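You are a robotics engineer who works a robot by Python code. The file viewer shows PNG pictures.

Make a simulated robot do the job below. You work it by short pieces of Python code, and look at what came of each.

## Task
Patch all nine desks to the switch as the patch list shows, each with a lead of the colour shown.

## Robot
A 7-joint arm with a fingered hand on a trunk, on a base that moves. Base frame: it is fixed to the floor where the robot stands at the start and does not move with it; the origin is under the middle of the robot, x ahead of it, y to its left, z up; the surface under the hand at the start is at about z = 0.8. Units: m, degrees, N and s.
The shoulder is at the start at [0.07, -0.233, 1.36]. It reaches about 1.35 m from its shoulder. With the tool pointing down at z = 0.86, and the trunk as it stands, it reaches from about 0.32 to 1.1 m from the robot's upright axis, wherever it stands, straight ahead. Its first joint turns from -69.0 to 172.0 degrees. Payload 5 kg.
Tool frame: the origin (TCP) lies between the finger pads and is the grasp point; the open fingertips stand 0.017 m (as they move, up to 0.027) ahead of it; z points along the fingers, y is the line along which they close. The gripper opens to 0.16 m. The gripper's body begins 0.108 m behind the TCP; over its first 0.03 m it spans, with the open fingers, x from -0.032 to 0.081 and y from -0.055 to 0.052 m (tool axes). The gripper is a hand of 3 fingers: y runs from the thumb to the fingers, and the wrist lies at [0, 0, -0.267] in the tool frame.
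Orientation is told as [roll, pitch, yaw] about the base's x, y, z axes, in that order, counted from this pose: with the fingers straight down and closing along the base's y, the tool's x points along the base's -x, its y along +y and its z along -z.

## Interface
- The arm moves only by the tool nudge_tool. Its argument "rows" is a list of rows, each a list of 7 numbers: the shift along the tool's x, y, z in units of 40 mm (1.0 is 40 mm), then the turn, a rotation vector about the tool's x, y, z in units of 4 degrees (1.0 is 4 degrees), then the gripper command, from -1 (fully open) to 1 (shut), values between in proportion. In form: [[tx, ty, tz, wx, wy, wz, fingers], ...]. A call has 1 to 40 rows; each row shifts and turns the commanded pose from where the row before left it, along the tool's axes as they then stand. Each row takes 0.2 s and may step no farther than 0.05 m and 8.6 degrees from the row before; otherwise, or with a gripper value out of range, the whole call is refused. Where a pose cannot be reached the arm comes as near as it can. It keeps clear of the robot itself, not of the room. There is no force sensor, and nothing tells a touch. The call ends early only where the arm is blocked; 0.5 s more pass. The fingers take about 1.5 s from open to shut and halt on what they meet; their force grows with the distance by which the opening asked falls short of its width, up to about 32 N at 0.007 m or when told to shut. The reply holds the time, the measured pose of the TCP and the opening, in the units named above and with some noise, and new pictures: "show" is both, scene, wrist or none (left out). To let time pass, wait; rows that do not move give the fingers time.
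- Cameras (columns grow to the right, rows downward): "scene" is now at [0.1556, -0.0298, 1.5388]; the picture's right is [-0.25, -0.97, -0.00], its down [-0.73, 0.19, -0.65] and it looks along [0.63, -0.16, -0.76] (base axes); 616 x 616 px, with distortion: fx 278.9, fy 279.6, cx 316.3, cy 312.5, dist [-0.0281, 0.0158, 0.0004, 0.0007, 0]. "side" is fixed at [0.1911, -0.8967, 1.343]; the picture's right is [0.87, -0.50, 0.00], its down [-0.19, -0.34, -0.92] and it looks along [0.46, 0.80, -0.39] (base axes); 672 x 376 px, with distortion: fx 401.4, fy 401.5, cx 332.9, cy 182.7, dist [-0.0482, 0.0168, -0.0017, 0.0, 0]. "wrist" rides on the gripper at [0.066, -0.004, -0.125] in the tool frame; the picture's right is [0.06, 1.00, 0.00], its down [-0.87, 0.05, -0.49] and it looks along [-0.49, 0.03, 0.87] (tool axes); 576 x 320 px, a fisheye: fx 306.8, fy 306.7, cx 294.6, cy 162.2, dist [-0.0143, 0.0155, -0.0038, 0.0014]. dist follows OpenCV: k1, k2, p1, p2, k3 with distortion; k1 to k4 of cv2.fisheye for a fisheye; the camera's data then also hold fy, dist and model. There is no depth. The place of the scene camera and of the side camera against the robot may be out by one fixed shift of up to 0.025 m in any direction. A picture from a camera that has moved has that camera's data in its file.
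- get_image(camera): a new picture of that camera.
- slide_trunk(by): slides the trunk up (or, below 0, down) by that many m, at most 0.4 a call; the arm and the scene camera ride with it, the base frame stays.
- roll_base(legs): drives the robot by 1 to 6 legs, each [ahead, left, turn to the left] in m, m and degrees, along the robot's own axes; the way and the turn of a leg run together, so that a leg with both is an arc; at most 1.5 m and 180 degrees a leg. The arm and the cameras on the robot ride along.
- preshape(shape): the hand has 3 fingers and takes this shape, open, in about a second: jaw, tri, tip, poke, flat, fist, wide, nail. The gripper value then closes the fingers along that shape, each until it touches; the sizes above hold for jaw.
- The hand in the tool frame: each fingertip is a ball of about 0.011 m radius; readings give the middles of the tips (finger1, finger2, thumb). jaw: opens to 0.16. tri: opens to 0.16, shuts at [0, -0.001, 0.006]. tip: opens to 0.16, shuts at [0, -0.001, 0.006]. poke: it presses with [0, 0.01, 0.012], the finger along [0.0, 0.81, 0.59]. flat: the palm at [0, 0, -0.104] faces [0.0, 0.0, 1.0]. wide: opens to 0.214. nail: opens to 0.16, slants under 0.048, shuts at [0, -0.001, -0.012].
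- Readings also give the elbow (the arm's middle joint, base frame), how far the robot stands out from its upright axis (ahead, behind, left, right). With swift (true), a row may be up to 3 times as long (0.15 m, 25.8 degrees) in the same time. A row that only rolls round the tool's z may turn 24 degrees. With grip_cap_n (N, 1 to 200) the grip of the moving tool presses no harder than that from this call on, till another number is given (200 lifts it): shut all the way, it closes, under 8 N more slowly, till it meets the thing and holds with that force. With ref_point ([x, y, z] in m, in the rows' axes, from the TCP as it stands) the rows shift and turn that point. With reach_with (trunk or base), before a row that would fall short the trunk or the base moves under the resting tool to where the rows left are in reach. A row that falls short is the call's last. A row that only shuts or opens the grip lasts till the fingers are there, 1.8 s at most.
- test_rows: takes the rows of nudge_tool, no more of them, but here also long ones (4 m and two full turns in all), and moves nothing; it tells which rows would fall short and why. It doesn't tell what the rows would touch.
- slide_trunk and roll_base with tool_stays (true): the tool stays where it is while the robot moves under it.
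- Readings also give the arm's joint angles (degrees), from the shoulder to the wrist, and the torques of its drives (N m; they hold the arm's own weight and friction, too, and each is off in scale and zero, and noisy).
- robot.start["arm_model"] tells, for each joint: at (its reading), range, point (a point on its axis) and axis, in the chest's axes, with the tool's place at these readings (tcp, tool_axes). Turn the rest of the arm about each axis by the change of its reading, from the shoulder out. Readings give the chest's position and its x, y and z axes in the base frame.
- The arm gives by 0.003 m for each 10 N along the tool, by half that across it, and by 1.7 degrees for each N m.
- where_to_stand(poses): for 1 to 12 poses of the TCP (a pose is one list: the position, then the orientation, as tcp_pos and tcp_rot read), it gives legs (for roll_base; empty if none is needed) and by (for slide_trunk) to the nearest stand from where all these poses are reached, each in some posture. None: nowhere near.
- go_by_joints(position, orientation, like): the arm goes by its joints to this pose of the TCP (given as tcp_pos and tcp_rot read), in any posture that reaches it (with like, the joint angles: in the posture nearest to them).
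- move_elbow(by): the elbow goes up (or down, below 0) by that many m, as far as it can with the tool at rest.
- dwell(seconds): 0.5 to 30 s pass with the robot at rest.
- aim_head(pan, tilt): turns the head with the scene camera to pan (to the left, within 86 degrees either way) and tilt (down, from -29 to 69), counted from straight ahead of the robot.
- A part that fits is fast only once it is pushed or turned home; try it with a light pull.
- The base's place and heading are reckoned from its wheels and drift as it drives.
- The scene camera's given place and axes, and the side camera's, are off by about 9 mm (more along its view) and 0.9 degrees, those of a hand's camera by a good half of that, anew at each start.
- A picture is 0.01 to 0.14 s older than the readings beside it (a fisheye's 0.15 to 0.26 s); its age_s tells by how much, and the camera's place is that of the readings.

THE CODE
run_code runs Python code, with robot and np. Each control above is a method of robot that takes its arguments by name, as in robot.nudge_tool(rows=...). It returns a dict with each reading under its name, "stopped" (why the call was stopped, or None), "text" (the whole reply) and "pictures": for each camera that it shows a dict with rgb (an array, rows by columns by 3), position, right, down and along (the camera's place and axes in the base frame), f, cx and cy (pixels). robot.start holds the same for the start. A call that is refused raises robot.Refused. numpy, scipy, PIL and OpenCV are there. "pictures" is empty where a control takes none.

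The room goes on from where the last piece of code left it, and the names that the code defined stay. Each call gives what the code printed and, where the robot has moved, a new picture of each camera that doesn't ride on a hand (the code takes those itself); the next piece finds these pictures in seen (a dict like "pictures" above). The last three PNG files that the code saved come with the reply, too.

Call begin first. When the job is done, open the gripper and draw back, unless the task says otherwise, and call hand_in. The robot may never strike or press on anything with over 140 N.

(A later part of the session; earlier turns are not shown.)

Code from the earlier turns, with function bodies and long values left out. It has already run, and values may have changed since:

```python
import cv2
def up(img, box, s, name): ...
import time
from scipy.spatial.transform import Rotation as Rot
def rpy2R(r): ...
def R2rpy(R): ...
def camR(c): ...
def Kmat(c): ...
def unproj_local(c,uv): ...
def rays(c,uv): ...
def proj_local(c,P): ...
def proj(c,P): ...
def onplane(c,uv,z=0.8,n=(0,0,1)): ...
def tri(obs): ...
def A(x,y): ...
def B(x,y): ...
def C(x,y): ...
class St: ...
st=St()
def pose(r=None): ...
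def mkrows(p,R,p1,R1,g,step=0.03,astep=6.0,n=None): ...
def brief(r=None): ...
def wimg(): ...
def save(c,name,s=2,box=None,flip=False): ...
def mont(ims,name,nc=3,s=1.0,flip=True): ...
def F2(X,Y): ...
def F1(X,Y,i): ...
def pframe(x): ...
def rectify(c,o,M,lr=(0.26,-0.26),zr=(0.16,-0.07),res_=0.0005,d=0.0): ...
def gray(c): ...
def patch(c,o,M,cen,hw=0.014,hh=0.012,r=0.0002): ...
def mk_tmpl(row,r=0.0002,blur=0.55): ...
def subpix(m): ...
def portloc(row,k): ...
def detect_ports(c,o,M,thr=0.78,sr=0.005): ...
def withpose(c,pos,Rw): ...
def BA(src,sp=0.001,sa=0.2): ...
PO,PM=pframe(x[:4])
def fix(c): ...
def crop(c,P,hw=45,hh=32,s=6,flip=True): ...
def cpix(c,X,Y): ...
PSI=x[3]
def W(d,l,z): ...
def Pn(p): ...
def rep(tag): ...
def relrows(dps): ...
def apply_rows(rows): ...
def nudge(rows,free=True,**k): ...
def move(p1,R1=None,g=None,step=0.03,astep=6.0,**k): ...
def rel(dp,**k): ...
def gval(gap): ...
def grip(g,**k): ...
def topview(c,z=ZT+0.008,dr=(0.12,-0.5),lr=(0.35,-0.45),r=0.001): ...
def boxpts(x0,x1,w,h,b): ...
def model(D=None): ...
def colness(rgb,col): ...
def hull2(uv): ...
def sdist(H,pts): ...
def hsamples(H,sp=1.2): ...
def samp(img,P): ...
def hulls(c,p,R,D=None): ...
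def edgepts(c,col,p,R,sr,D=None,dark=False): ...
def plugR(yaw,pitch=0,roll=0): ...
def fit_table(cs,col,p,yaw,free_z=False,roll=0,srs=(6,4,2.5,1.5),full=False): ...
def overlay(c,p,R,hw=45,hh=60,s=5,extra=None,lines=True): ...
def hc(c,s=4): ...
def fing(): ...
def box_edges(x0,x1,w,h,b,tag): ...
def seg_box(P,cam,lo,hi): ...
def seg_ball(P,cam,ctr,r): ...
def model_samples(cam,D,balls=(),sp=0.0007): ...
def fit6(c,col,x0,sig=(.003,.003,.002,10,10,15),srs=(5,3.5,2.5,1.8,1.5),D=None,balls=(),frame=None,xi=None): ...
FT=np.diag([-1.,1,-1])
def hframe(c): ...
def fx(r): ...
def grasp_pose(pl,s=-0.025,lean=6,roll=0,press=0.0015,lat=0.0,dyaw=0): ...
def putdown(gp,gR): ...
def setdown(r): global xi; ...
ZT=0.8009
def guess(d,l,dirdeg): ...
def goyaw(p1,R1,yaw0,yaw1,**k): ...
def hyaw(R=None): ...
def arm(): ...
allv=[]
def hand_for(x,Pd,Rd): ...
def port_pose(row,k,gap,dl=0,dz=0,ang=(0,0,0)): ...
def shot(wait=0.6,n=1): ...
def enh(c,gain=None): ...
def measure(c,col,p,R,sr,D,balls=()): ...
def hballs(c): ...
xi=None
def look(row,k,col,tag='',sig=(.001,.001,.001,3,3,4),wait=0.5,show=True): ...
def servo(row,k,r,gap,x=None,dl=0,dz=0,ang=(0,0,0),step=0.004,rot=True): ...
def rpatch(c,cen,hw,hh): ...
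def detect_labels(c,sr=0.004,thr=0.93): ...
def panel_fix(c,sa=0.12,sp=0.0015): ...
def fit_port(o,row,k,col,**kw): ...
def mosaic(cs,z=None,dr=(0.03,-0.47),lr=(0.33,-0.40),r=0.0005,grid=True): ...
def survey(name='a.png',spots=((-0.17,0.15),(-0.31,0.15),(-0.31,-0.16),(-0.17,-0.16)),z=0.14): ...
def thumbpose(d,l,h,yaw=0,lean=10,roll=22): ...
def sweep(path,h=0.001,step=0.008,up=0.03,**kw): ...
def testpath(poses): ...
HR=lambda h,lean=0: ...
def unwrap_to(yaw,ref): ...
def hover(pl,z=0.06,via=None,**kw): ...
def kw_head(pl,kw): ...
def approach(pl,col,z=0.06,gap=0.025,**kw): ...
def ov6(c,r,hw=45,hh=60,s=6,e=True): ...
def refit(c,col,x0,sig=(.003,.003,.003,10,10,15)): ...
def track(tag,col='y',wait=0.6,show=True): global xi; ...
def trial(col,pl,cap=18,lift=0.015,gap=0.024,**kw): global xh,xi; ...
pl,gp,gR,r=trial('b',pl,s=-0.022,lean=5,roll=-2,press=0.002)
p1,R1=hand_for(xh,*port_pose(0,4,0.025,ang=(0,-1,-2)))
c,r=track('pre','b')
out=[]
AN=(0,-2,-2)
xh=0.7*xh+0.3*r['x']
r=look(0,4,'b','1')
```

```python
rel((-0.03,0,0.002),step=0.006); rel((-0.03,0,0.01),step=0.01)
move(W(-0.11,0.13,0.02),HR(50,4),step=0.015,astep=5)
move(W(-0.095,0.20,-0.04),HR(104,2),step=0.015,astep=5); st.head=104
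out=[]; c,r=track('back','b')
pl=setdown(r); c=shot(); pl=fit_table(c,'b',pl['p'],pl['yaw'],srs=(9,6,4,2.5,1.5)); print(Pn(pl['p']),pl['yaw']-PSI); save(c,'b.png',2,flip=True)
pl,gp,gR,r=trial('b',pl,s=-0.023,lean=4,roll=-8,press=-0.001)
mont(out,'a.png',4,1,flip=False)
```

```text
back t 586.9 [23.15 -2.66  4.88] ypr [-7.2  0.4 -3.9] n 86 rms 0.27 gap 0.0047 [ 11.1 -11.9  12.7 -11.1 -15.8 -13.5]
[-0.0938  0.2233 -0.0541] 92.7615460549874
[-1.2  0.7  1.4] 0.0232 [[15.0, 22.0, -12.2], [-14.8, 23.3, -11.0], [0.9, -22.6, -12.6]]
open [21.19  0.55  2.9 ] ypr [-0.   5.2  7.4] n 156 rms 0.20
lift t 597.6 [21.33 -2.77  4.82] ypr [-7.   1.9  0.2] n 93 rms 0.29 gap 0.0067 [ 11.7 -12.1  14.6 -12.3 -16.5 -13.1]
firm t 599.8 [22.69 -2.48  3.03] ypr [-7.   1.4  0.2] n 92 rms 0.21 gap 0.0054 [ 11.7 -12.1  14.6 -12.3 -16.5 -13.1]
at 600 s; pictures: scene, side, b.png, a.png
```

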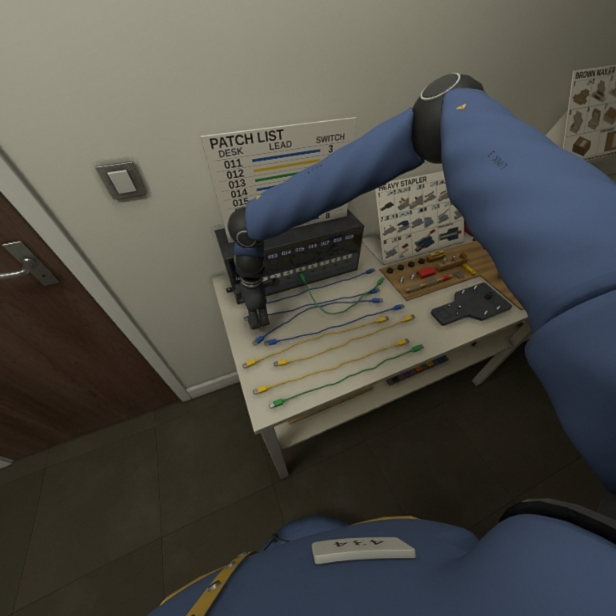

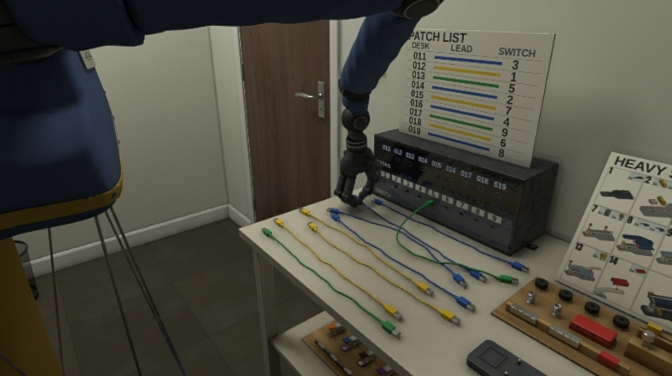

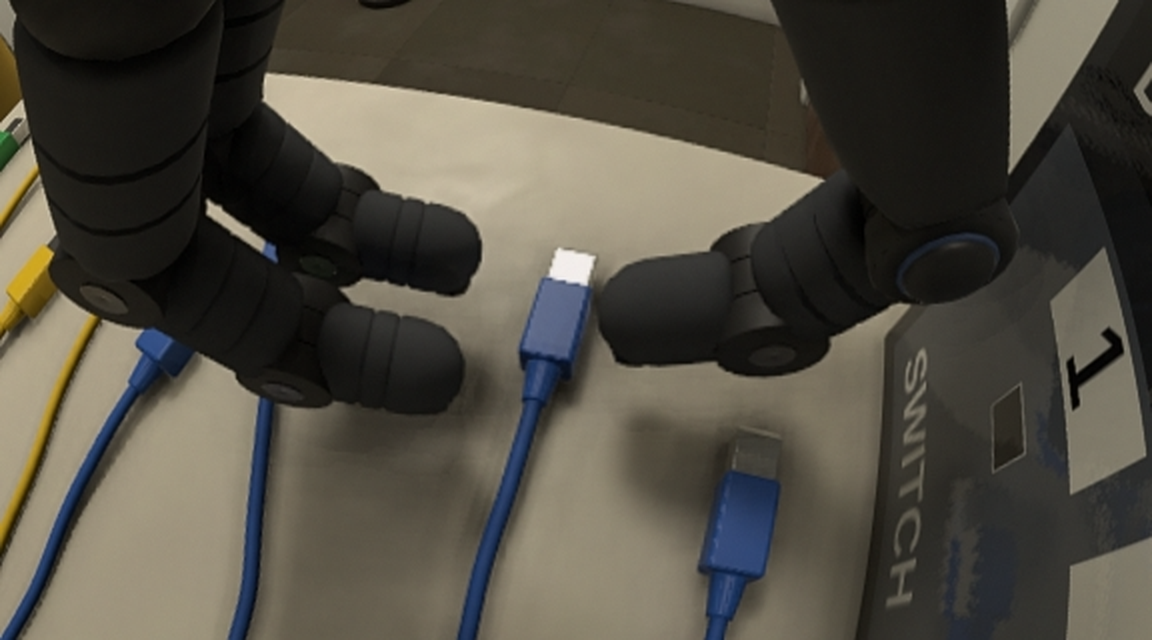

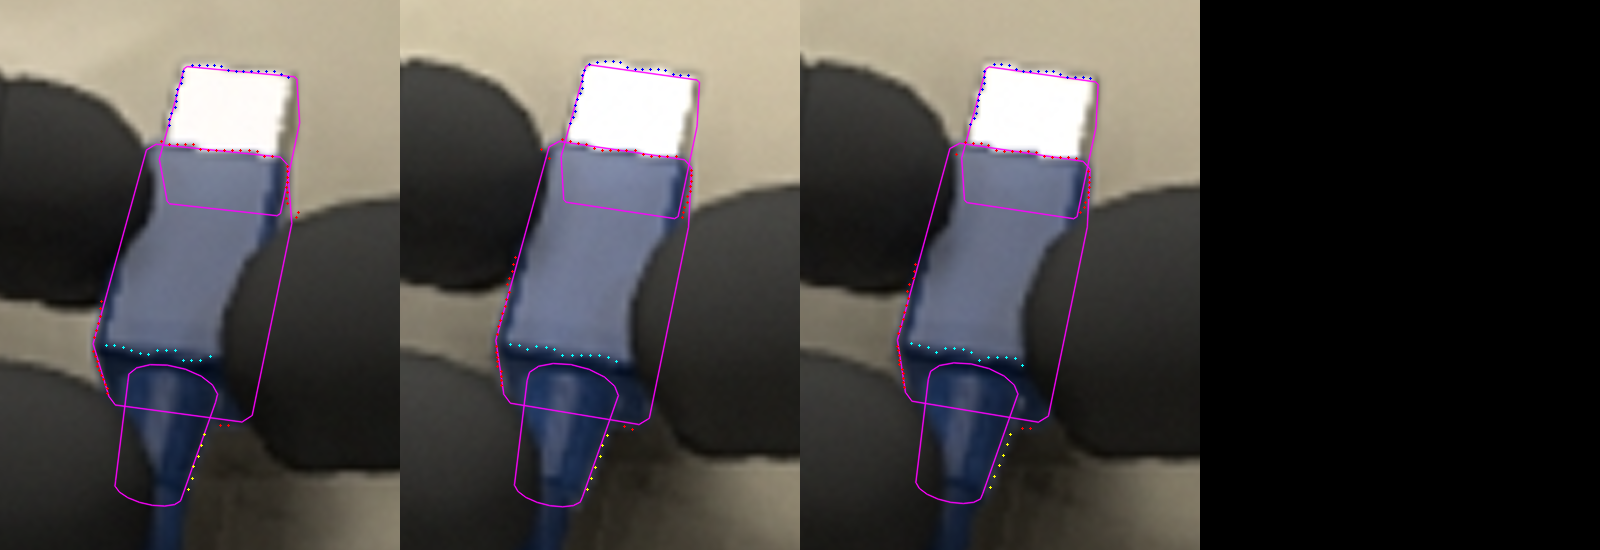

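```python
def setdown(r):
    Rp=st.R@FT@plugR(*r['x'][3:]); yaw=np.degrees(np.arctan2(Rp[1,0],Rp[0,0]))
    pp=st.p+st.R@FT@r['x'][:3]
    p1,R1=hand_for(r['x'],pp,plugR(yaw)); move(p1,R1,astep=3)
    low=pp[2]-0.0056
    tipz=min((st.p+st.R@t)[2] for t in np.array(st.r['fingertips']))-0.011
    move(st.p-[0,0,min(low,tipz)-ZT-0.0007],step=0.005,free=False); grip(gval(0.026),free=False); move(st.p+[0,0,0.018],step=0.01)
    return dict(p=pp,yaw=yaw)
def regrab(col,r,**kw):
    pl=setdown(r); c=shot(); pl=fit_table(c,col,pl['p'],pl['yaw'],srs=(9,6,4,2.5,1.5)); print('lies',np.round(Pn(pl['p']),4),round(pl['yaw']-PSI,1),pl['n'])
    st.head=pl['yaw']-PSI
    return trial(col,pl,**kw)
out=[]
rel((-0.004,0,0))
pl,gp,gR,r=regrab('b',r,s=-0.026,lean=5,roll=-13,press=-0.0022)
mont(out,'a.png',4,1,flip=False)
```

```text
lies [-0.0956  0.2234 -0.0541] 86.0 99
[ 0.2 -0.1  2.2] 0.024 [[14.9, 20.3, -12.5], [-15.0, 22.6, -11.3], [-0.1, -24.4, -13.3]]
open [24.25  1.11  1.1 ] ypr [-0.8  4.8 11.9] n 148 rms 0.21
lift t 615.9 [31.3  -0.84 -2.07] ypr [-5.2 -8.   6.8] n 59 rms 0.29 gap 0.0035 [  8.2 -11.6  13.9 -11.5 -16.  -12.5]
firm t 618.1 [34.14 -0.4  -7.21] ypr [-6.2 -7.9  8.1] n 56 rms 0.22 gap 0.0027 [  8.2 -11.6  13.9 -11.5 -16.  -12.5]
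at 618 s; pictures: scene, side, a.png
```

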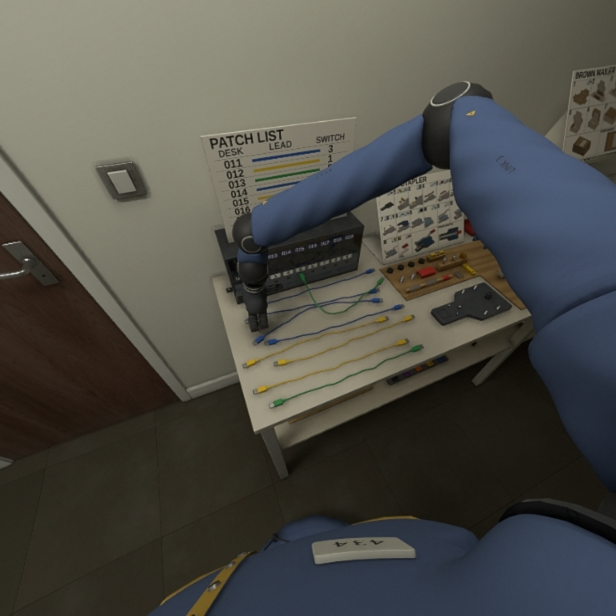

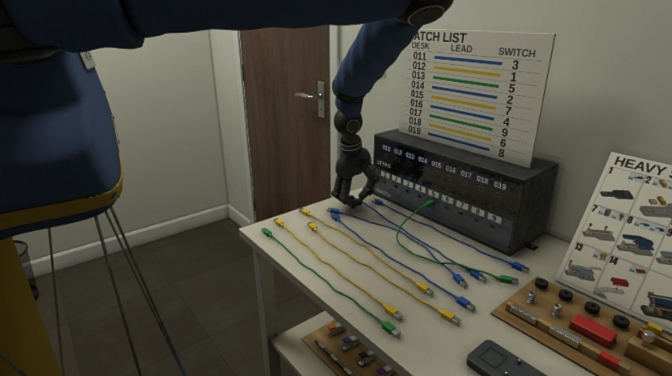

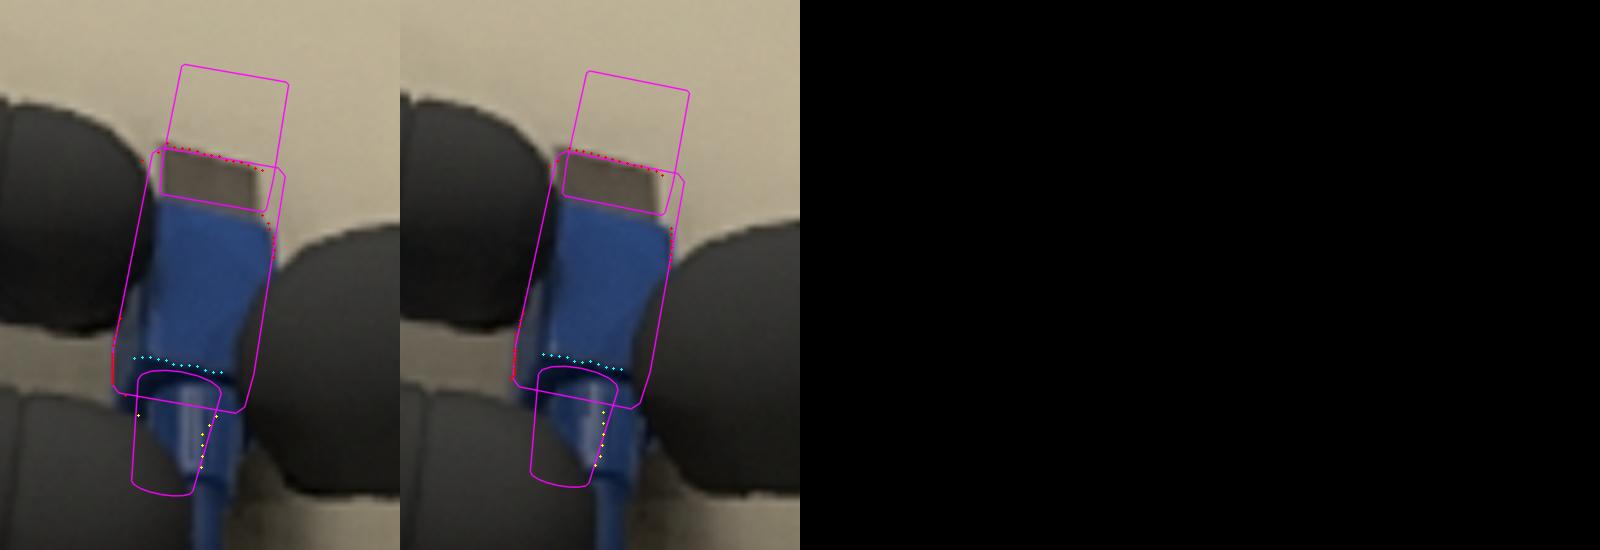

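```python
def score_fit(r): return np.sum(np.exp(-0.5*(r['res']/0.35)**2)*np.array([1,1,1.3,1])[r['K']])
def globalfit(c,col,N=40,seed=0,cen=None,spread=(.003,.001,.003,6,10,16)):
    rng=np.random.default_rng(seed); R_=[]
    cen=np.array([0.024,-0.0012,0.0,0,9,0]) if cen is None else np.array(cen)
    for i in range(N):
        x1=cen+rng.normal(size=6)*spread
        x1[2]=0.004-0.023*np.sin(np.radians(x1[4]))+rng.normal()*0.002
        r=fit6(c,col,x1,balls=hballs(c),frame=hframe(c),srs=(6,4,2.5,1.6),sig=(.004,.004,.003,15,15,20))
        if r is not None: r['score']=score_fit(r); R_.append(r)
    R_.sort(key=lambda r:-r['score']); return R_
c=allv[-1]; t0=time.time(); R_=globalfit(c,'b'); print(time.time()-t0)
for r in R_[:6]: print(round(r['score'],1),fx(r))
mont([ov6(c,r,40,55,6) for r in R_[:3]],'a.png',3,1,flip=False)
```

```text
6.755884170532227
65.0 [26.83  1.42 -8.85] ypr [ 3.5 15.5 18. ] n 72 rms 0.17
64.9 [ 27.97   1.47 -10.44] ypr [ 2.9 15.1 17.8] n 73 rms 0.14
64.8 [ 27.74   1.44 -10.14] ypr [ 2.9 15.2 17.5] n 73 rms 0.13
64.2 [26.4   1.37 -8.28] ypr [ 3.6 15.7 17.5] n 71 rms 0.14
63.6 [26.59  1.4  -8.52] ypr [ 3.7 15.6 18. ] n 73 rms 0.16
59.2 [24.17  1.15 -5.18] ypr [ 5.3 16.2 20. ] n 71 rms 0.13
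at 618 s; pictures: a.png
```

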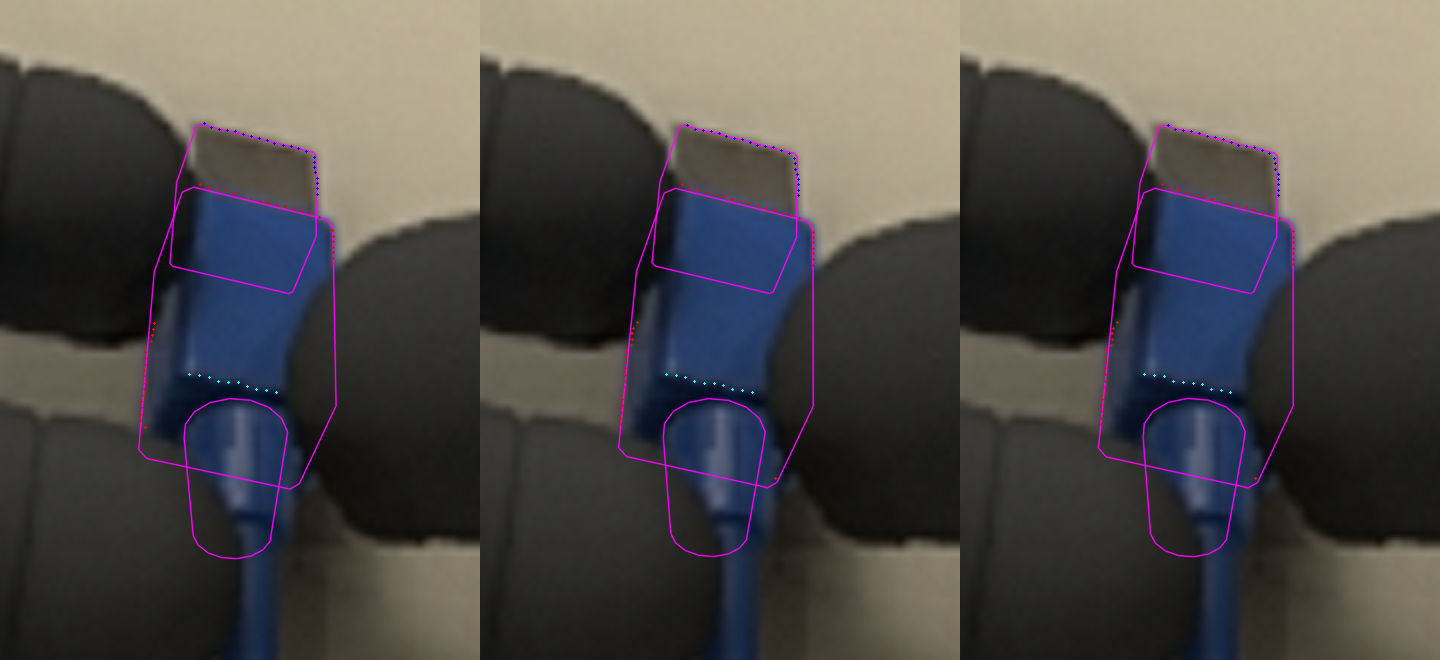

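```python
r=R_[5]; out=[]
pl,gp,gR,r=regrab('b',r,s=-0.0245,lean=5,roll=-9,press=-0.0005)
mont(out,'a.png',4,1,flip=False)
```

```text
lies [-0.0891  0.2247 -0.0541] 86.6 93
[-0.3  0.9  1.3] 0.0238 [[15.1, 22.6, -13.3], [-15.2, 22.2, -11.4], [-0.1, -24.0, -13.8]]
open [22.73  0.39  2.81] ypr [0.2 4.9 8.8] n 148 rms 0.19
lift t 630.1 [21.83 -1.7   0.82] ypr [  0.3  11.7 -12.6] n 73 rms 0.20 gap 0.005 [  8.8 -11.2  13.6 -12.1 -17.1 -14.3]
firm t 632.3 [22.57 -2.01 -0.95] ypr [ -0.6  11.7 -12.9] n 69 rms 0.14 gap 0.0023 [  8.8 -11.2  13.1 -10.8 -16.7 -13.1]
at 632 s; pictures: scene, side, a.png
```

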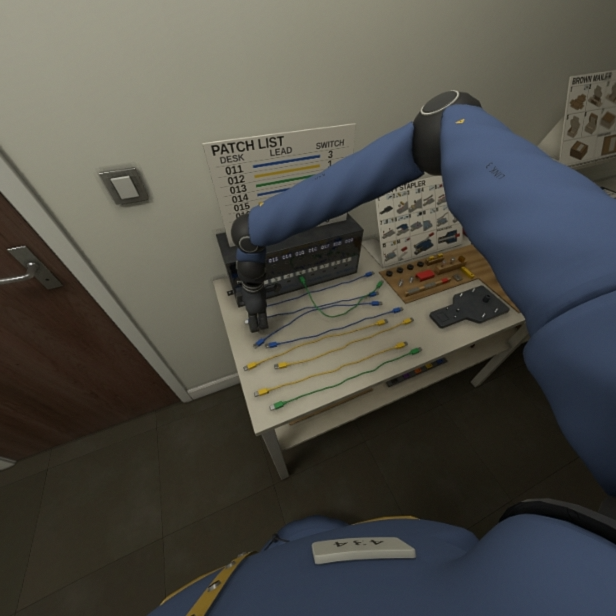

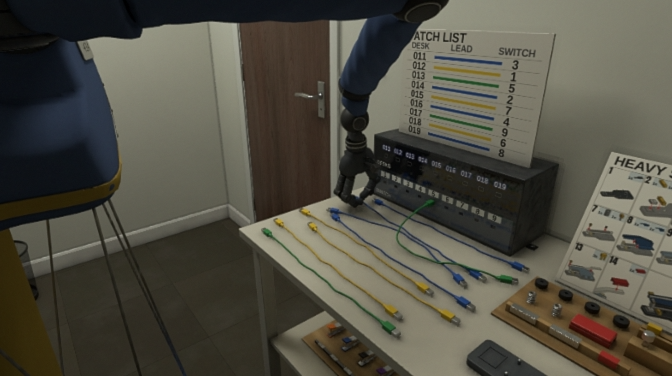

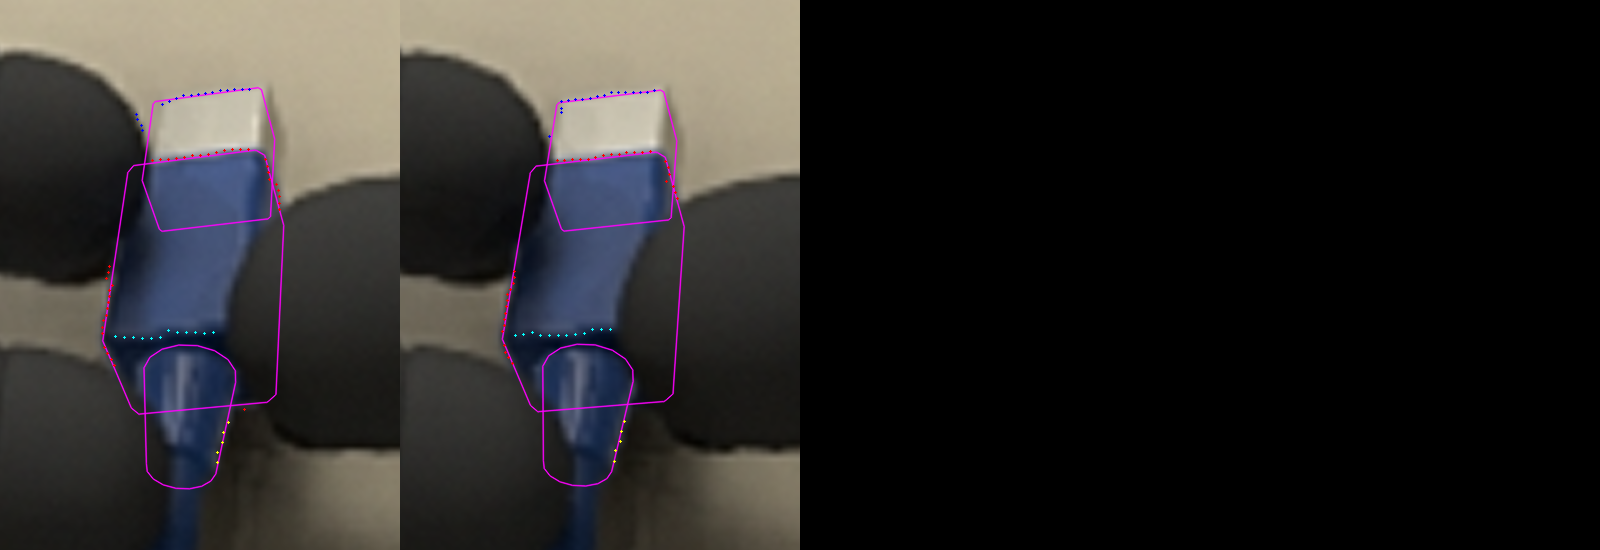

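```python
import inspect
_src_min=0.25
def model_samples(cam,D,balls=(),sp=0.0007):
    Ps=[];Ts=[];Ns=[];Ks=[]
    for c0,e,hl,n1,n2,b,tag in box_edges(-D['L'],0,D['W'],D['H'],D['b'],'B')+box_edges(-0.002,D['sl'],D['sw'],D['sh'],0.0002,'S'):
        v=cam-c0; v/=np.linalg.norm(v); f1,f2=n1@v,n2@v
        if f1<=0 and f2<=0: continue
        n=np.cross(e,v); n/=np.linalg.norm(n)
        if n@(n1+n2)<0: n=-n
        inner=f1>0 and f2>0
        if inner and min(f1,f2)<0.19:
            if tag=='S' and min(f1,f2)<0.06 and abs(n1[2]+n2[2]-1)<0.1: inner=False
            else: continue
        if tag=='S' and not inner and abs(n1[2]+n2[2]-1)>0.1: continue
        off=(n1+n2)/np.sqrt(2)*b if inner else n*b
        m=max(2,int(2*hl/sp)); P=c0+off+np.linspace(-hl,hl,m)[:,None]*e
        Ps.append(P);Ts.append(np.tile(e,(m,1)));Ns.append(np.tile(n,(m,1)));Ks+=[(1 if inner else 0) if tag=='B' else 2]*m
    e=np.array([1.,0,0]); v=cam-[-D['rl'],0,0]; n=np.cross(e,v); n/=np.linalg.norm(n)
    for sg in(1,-1):
        t=np.linspace(0.15,0.9,8)[:,None]; a=np.array([-D['L'],0,0])+sg*n*D['r0']; b=np.array([-D['rl'],0,0])+sg*n*D['r1']
        Ps.append(a+t*(b-a));Ts.append(np.tile((b-a)/np.linalg.norm(b-a),(8,1)));Ns.append(np.tile(sg*n,(8,1)));Ks+=[3]*8
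    P=np.vstack(Ps);T=np.vstack(Ts);N=np.vstack(Ns);K=np.array(Ks); m=0.0008
    occ=(K==2)&seg_box(P,cam,np.array([-D['L']-m,-D['W']/2-m,-D['H']/2-m]),np.array([m,D['W']/2+m,D['H']/2+m]))
    for t in np.linspace(0,1.6,7):
        occ|=(K<2)&seg_ball(P,cam,np.array([-D['L']-t*(D['rl']-D['L']),0,0]),(D['r0']+min(t,1)*(D['r1']-D['r0']))+0.0008)
    occ|=(K==3)&seg_box(P,P+(P-cam),np.array([-D['L'],-D['W']/2-m,-D['H']/2-m]),np.array([0,D['W']/2+m,D['H']/2+m]))
    for ctr,r in balls: occ|=seg_ball(P,cam,ctr,r)
    return P[~occ],T[~occ],N[~occ],K[~occ]
def globalfit(c,col,N=24,seed=0,x=0.024):
    rng=np.random.default_rng(seed); R_=[]
    for i in range(N):
        pit=rng.uniform(0,17); rol=rng.uniform(-18,20)
        x1=np.array([x+rng.normal()*0.002,-0.001+rol*0.0001,0.0045-0.00012*pit-0.023*np.sin(np.radians(pit)),rng.normal()*4-1,pit,rol])
        r=fit6(c,col,x1,balls=hballs(c),frame=hframe(c),srs=(6,4,2.5,1.6),sig=(.006,.004,.0015,15,15,20))
        if r is not None:
            zg=r['x'][2]+0.020*np.sin(np.radians(r['x'][4]))
            r['score']=score_fit(r)-(max(0,-0.0005-zg)*1000)**2-(max(0,zg-0.007)*1000)**2; R_.append(r)
    R_.sort(key=lambda r:-r['score']); return R_
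def gtrack(tag,col,wait=0.6):
    global xh
    c=shot(wait); allv.append(c); R_=globalfit(c,col)
    r=R_[0]; top=np.array([q['x'] for q in R_ if q['score']>0.93*r['score']])
    print(tag,round(r['score']),fx(r),'spread',len(top),np.round(top.std(0)*[1e3,1e3,1e3,1,1,1],1),'gap',st.r['finger_gap'],np.round(c['tips'][:,1]*1000,1))
    out.append(ov6(c,r,40,55,5)); xh=r['x'].copy(); return c,r
def trial(col,pl,cap=18,lift=0.015,gap=0.024,**kw):
    gp,gR=grasp_pose(pl,**kw)
    move(gp+[0,0,0.012],gR,g=gval(gap)); c=shot(); pl=fit_table(c,col,pl['p'],pl['yaw'],srs=(5,3,2,1.5)); gp,gR=grasp_pose(pl,**kw)
    move(gp,gR,step=0.004,free=False); c=shot(); fing()
    o,F=hframe(c); x0=np.r_[F.T@(pl['p']-o),Rot.from_matrix(F.T@pl['R']).as_euler('xyz',degrees=True)[::-1]]
    r=fit6(c,col,x0,balls=hballs(c),frame=hframe(c),srs=(3,2,1.5),sig=(.002,.002,.002,1,1,1)); print('open',fx(r))
    grip(1.0,grip_cap_n=5,free=False); robot.dwell(seconds=0.8)
    move(gp+[0,0,lift],gR,step=0.004)
    grip(1.0,grip_cap_n=cap); c,r=gtrack('firm',col,1.5)
    return pl,gp,gR,r
out=[]
rel((-0.010,0,0))
pl,gp,gR,r=regrab('b',r,s=-0.026,lean=2,roll=-11,press=-0.001)
mont(out,'a.png',4,1,flip=False)
```

```text
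lies [-0.0991  0.224  -0.0541] 85.6 73
[-0.2 -0.3  2. ] 0.0245 [[14.2, 22.1, -11.7], [-14.6, 23.2, -11.6], [-0.1, -23.8, -12.8]]
open [25.79  0.49  3.36] ypr [-0.3  1.8 10.5] n 158 rms 0.19
firm 71 [25.88 -1.28  3.15] ypr [-1.1  4.4  4.6] n 101 rms 0.26 spread 8 [0.2 0.  0.2 0.1 0.1 0.1] gap 0.0026 [  7.2  14.4 -16.2]
at 647 s; pictures: scene, side, a.png
```

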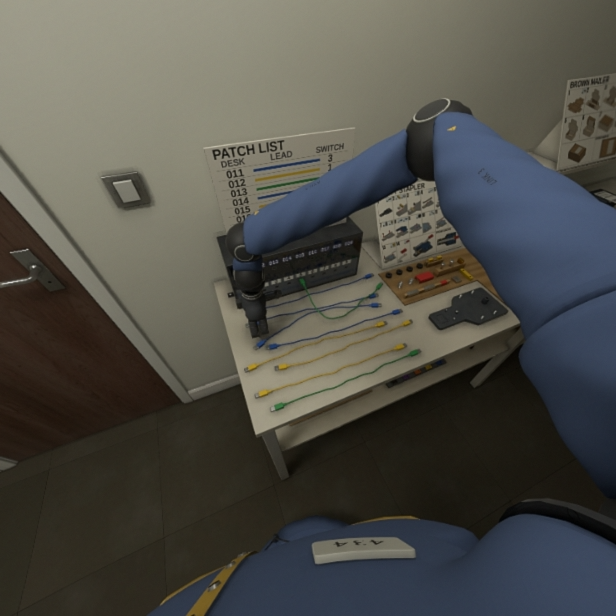

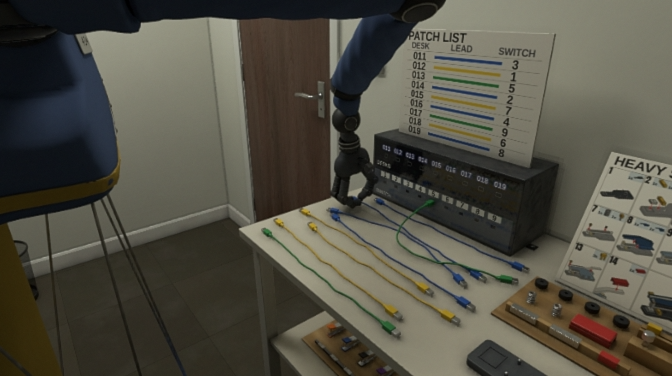

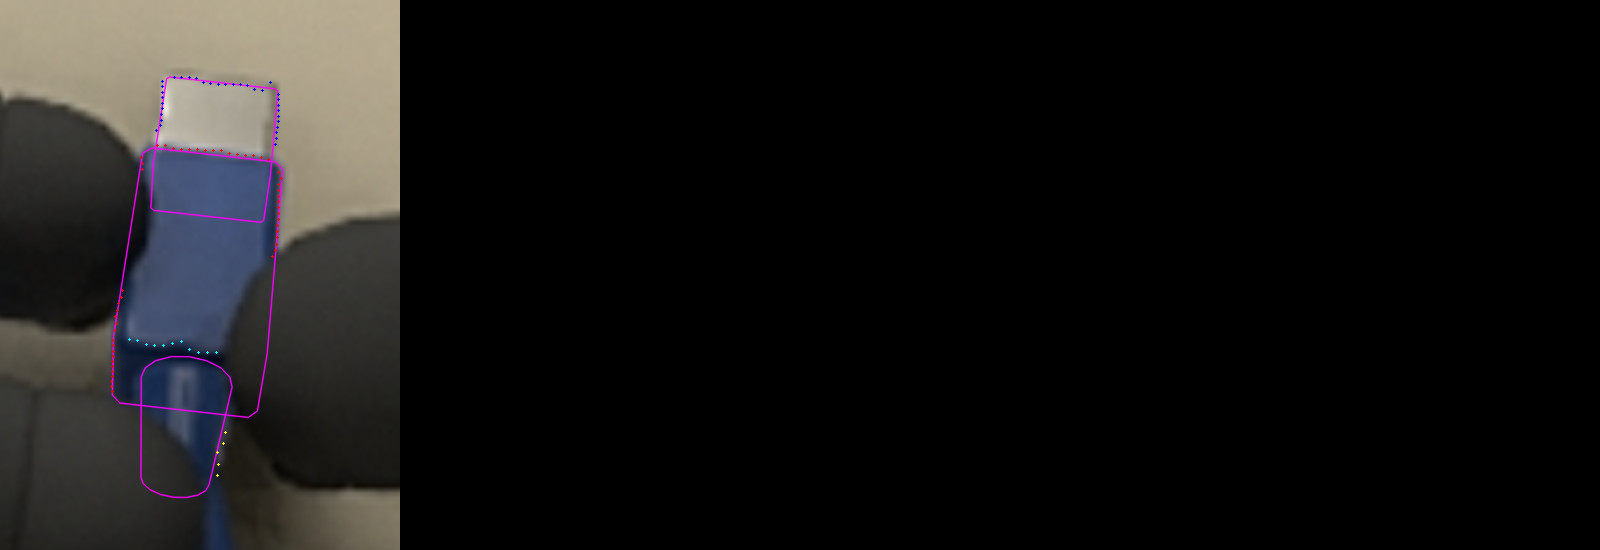

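```python
def tq(): return np.array(st.r['joint torques'])
def lineup(row,k,col,ang=(0,0,0)):
    global xh
    r=look(row,k,col,'far',sig=(.002,.002,.0015,5,5,6)); xh=0.4*xh+0.6*r['x']; servo(row,k,r,0.009,ang=ang,step=0.006)
    r=look(row,k,col,'9'); xh=0.5*(xh+r['x']); servo(row,k,r,0.004,ang=ang)
    st.tq0=tq()
    r=look(row,k,col,'4'); xh=0.7*xh+0.3*r['x']; st.lag0=(r['o']['tcp']-st.p)@PM; servo(row,k,r,0.001,rot=False)
    r=look(row,k,col,'1'); print('    dtq',np.round(tq()-st.tq0,2))
    return r
move(st.p+[0,0,0.045],step=0.012)
move(W(-0.11,0.13,0.02),HR(50,4),step=0.015,astep=5)
p1,R1=hand_for(xh,*port_pose(0,4,0.06,dz=0.01)); move(p1,R1,step=0.015,astep=5); st.head=0
c,r=gtrack('carried','b')
p1,R1=hand_for(xh,*port_pose(0,4,0.022)); move(p1,R1,step=0.01,astep=4)
r=lineup(0,4,'b',ang=(0,0,-0.5))
mont([np.pad(o,((0,550-o.shape[0]),(0,400-o.shape[1]),(0,0))) for o in out[1:]],'a.png',5,1,flip=False); save(enh(r['o']),'b.png',2,flip=True)
```

```text
carried 77 [25.99 -1.13  3.71] ypr [-0.9 -0.3  5.3] n 93 rms 0.16 spread 10 [0.5 0.1 0.6 0.2 0.1 1.6] gap 0.0027 [  6.8  14.4 -16.2]
far tip [-22.92  -0.4    0.95] (ref [-23.    -0.33   1.46] ) ang [-0.2  1.3 -0.3] | hand [26.07 -1.15  3.52] ypr [-0.9  1.2  5.2] n 91 rms 0.18 | lag [-0.6  0.1  1.6] nd 24 gap 0.0027
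9 tip [-8.82  0.43 -0.01] (ref [-8.72  0.54  0.21] ) ang [-0.2  1.  -0.9] | hand [25.93 -1.21  3.58] ypr [-1.   1.5  4.8] n 98 rms 0.16 | lag [-0.3  0.7  1.8] nd 20 gap 0.0027
4 tip [-3.98  0.22 -0.82] (ref [-4.12  0.26 -0.79] ) ang [-0.3  0.5 -1.1] | hand [26.12 -1.19  3.54] ypr [-1.   1.   4.6] n 94 rms 0.22 | lag [-0.5  1.1  1.4] nd 15 gap 0.0027
1 tip [-1.03 -0.57  0.08] (ref [-1.16 -0.55  0.06] ) ang [-0.3  0.2 -0.8] | hand [26.16 -1.19  3.58] ypr [-1.1  1.   4.8] n 97 rms 0.18 | lag [-0.6  0.5  1.2] nd 13 gap 0.0026
    dtq [ 0.02  0.92  0.06  0.33  0.04 -0.12  0.09]
at 660 s; pictures: scene, side, a.png, b.png
```

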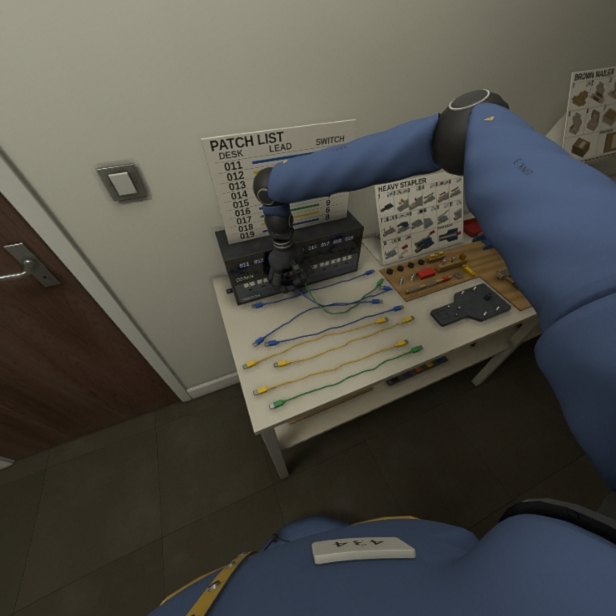

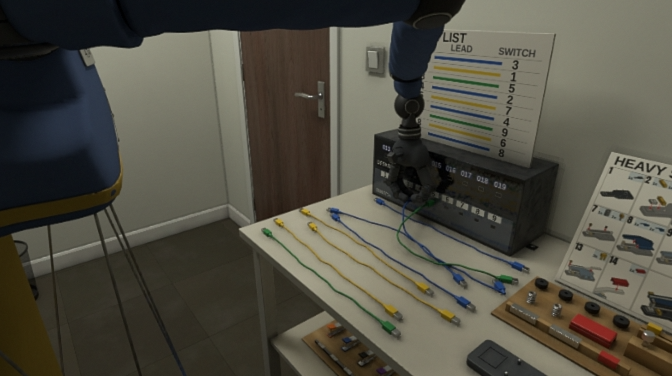

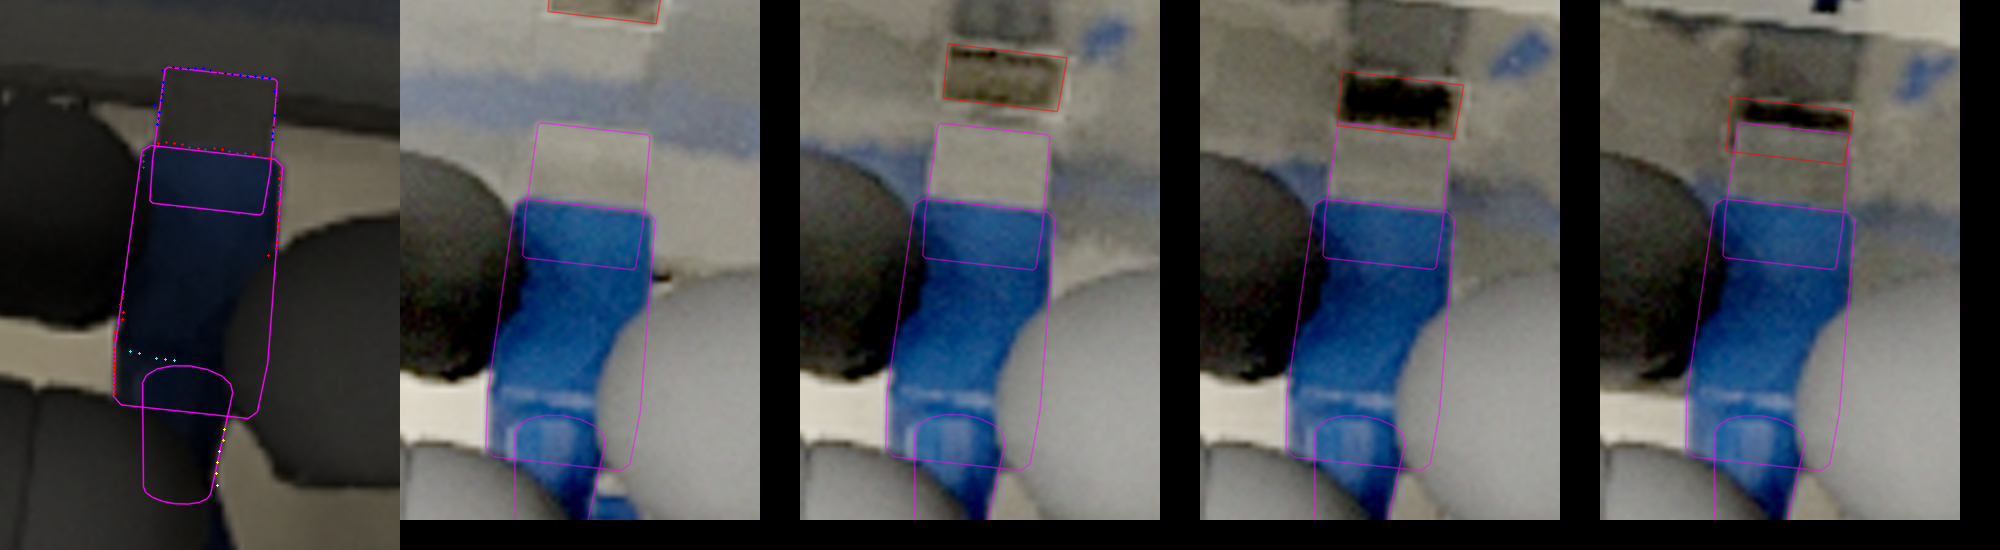

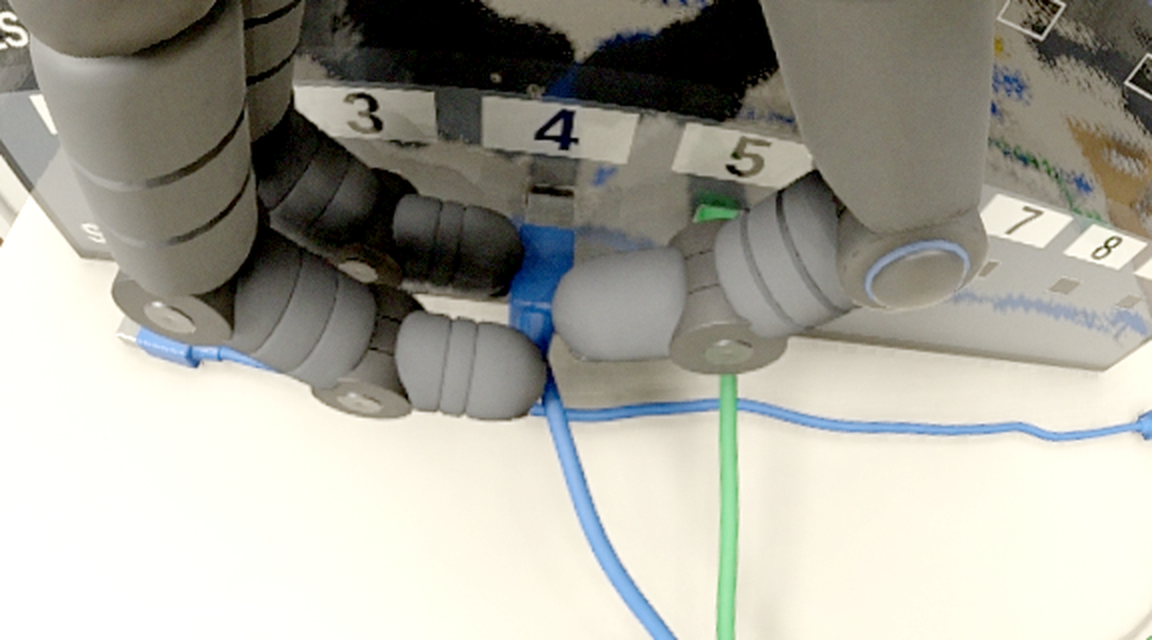

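```python
def hand_lean(R):
    a=PM.T@R@FT; return np.degrees(np.arcsin(a[0,2]*-1))
def push(row,k,col,r,maxn=12,stepn=0.002,home=0.0113,lagmax=0.0085,dl=0,dz=0):
    global xh
    for i in range(maxn):
        o=r['o']; lean=hand_lean(o['R']); face=-Pn(o['tcp'])[0]-stepn
        if r['tip'][0]>0.0105: face=max(face,xh[0]-0.0005)
        need=np.degrees(np.arctan2(0.0362-face,0.135)) if row==0 else np.degrees(np.arctan2(0.0285-face,0.06))
        dlean=float(np.clip(need-lean,0,1.5))
        piv=r['p']+r['R']@[-0.012,0,0]; dR=PM@plugR(0,-dlean,0)@PM.T
        d=np.array([stepn,0,0.]); 
        if i==0: d[1]+=dl; d[2]+=dz
        if r['tip'][0]<0.001: d[1:]-=np.clip(r['tip'][1:],-.0008,.0008)*0.6
        move(st.p+(dR-np.eye(3))@(o['tcp']-piv)+PM@d,dR@st.R,free=False)
        r=look(row,k,col,'push'); lag=-((r['o']['tcp']-st.p)@PM-st.lag0)[0]
        print('      lean %.1f extra lag %.1f dtq'%(hand_lean(r['o']['R']),lag*1000),np.round(tq()-st.tq0,2)[3:])
        if r['n']>30: xh=0.5*(xh+r['x'])
        dep=r['tip'][0]
        if dep<0.003 and lag>0.0028: print('MISSED ENTRY'); return r,False
        if dep>=home and lag>0.0055: print('HOME'); return r,True
        if lag>lagmax or abs(r['ang'][1])>8 or abs(r['ang'][0])>8: print('STUCK'); return r,False
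    return r,False
def showout(name='a.png',nc=6,s=0.8):
    H=max(o.shape[0] for o in out);W_=max(o.shape[1] for o in out)
    mont([np.pad(o,((0,H-o.shape[0]),(0,W_-o.shape[1]),(0,0))) for o in out],name,min(nc,len(out)),s,flip=False)
out=[]
r,ok=push(0,4,'b',r); showout()
```

```text
push tip [ 0.81 -0.5   1.98] (ref [ 0.93 -0.22 -0.16] ) ang [-0.5 -2.9 -2. ] | hand [25.93 -1.5   4.95] ypr [-1.7 -2.3  3.6] n 97 rms 0.25 | lag [-0.5  0.5  1.2] nd 12 gap 0.0019
      lean 0.6 extra lag 0.1 dtq [-0.26  0.39 -0.19  0.06]
push tip [ 2.21 -0.23  0.73] (ref [ 2.19 -0.45  0.89] ) ang [ 0.1 -1.4  0.8] | hand [25.99 -1.23  4.07] ypr [-0.7 -0.9  6.7] n 94 rms 0.32 | lag [-1.2  0.2  1.7] nd 13 gap 0.0018
      lean 0.5 extra lag 0.7 dtq [-1.23  0.97 -0.72  0.07]
push tip [ 3.56 -0.28 -0.02] (ref [ 3.98 -0.3   0.78] ) ang [ 0.   1.  -0.5] | hand [25.55 -1.26  4.01] ypr [-0.6  2.1  5.5] n 85 rms 0.30 | lag [-1.4  0.1  1.3] nd 13 gap 0.0021
      lean 1.1 extra lag 0.9 dtq [-1.49  1.   -0.98  0.09]
push tip [4.83 0.   1.55] (ref [5.1  0.03 0.92] ) ang [ 0.1 -4.5  1. ] | hand [25.53 -1.3   3.95] ypr [-1.1 -2.8  6.8] n 78 rms 0.26 | lag [-2.1  0.4  1.5] nd 16 gap 0.0021
      lean 1.7 extra lag 1.6 dtq [-2.51  1.75 -1.38  0.09]
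push tip [ 4.99 -0.14  1.64] (ref [5.45 0.01 0.92] ) ang [-0.1 -5.9  0.2] | hand [25.25 -1.41  4.05] ypr [-1.4 -4.1  6. ] n 77 rms 0.29 | lag [-3.6  0.4  1.3] nd 16 gap 0.0021
      lean 1.7 extra lag 3.1 dtq [-3.48  2.6  -2.    0.13]
push tip [ 5.62 -0.08  1.98] (ref [5.79 0.1  1.82] ) ang [-0.1 -6.7  0.8] | hand [25.3  -1.45  3.81] ypr [-1.6 -4.3  6.5] n 83 rms 0.27 | lag [-5.   0.5  1.6] nd 15 gap 0.0021
      lean 2.3 extra lag 4.5 dtq [-4.62  4.   -2.71  0.02]
push tip [ 8.61 -0.69  1.79] (ref [8.96 0.16 1.6 ] ) ang [-1.5 -6.7 -0.1] | hand [25.04 -1.92  3.95] ypr [-2.9 -3.9  5.5] n 75 rms 0.30 | lag [-3.7  0.6  1.1] nd 14 gap 0.0021
      lean 2.6 extra lag 3.3 dtq [-3.54  2.92 -2.32  0.11]
push tip [10.43 -1.12  4.68] (ref [10.99 -0.05  2.44] ) ang [ -1.6 -15.1  -4.4] | hand [24.99 -2.55  4.53] ypr [ -4.  -10.8   1.4] n 84 rms 0.27 | lag [-3.5  0.7  1.3] nd 14 gap 0.0021
      lean 4.1 extra lag 3.0 dtq [-4.27  3.29 -2.3   0.05]
STUCK
at 668 s; pictures: scene, side, a.png
```

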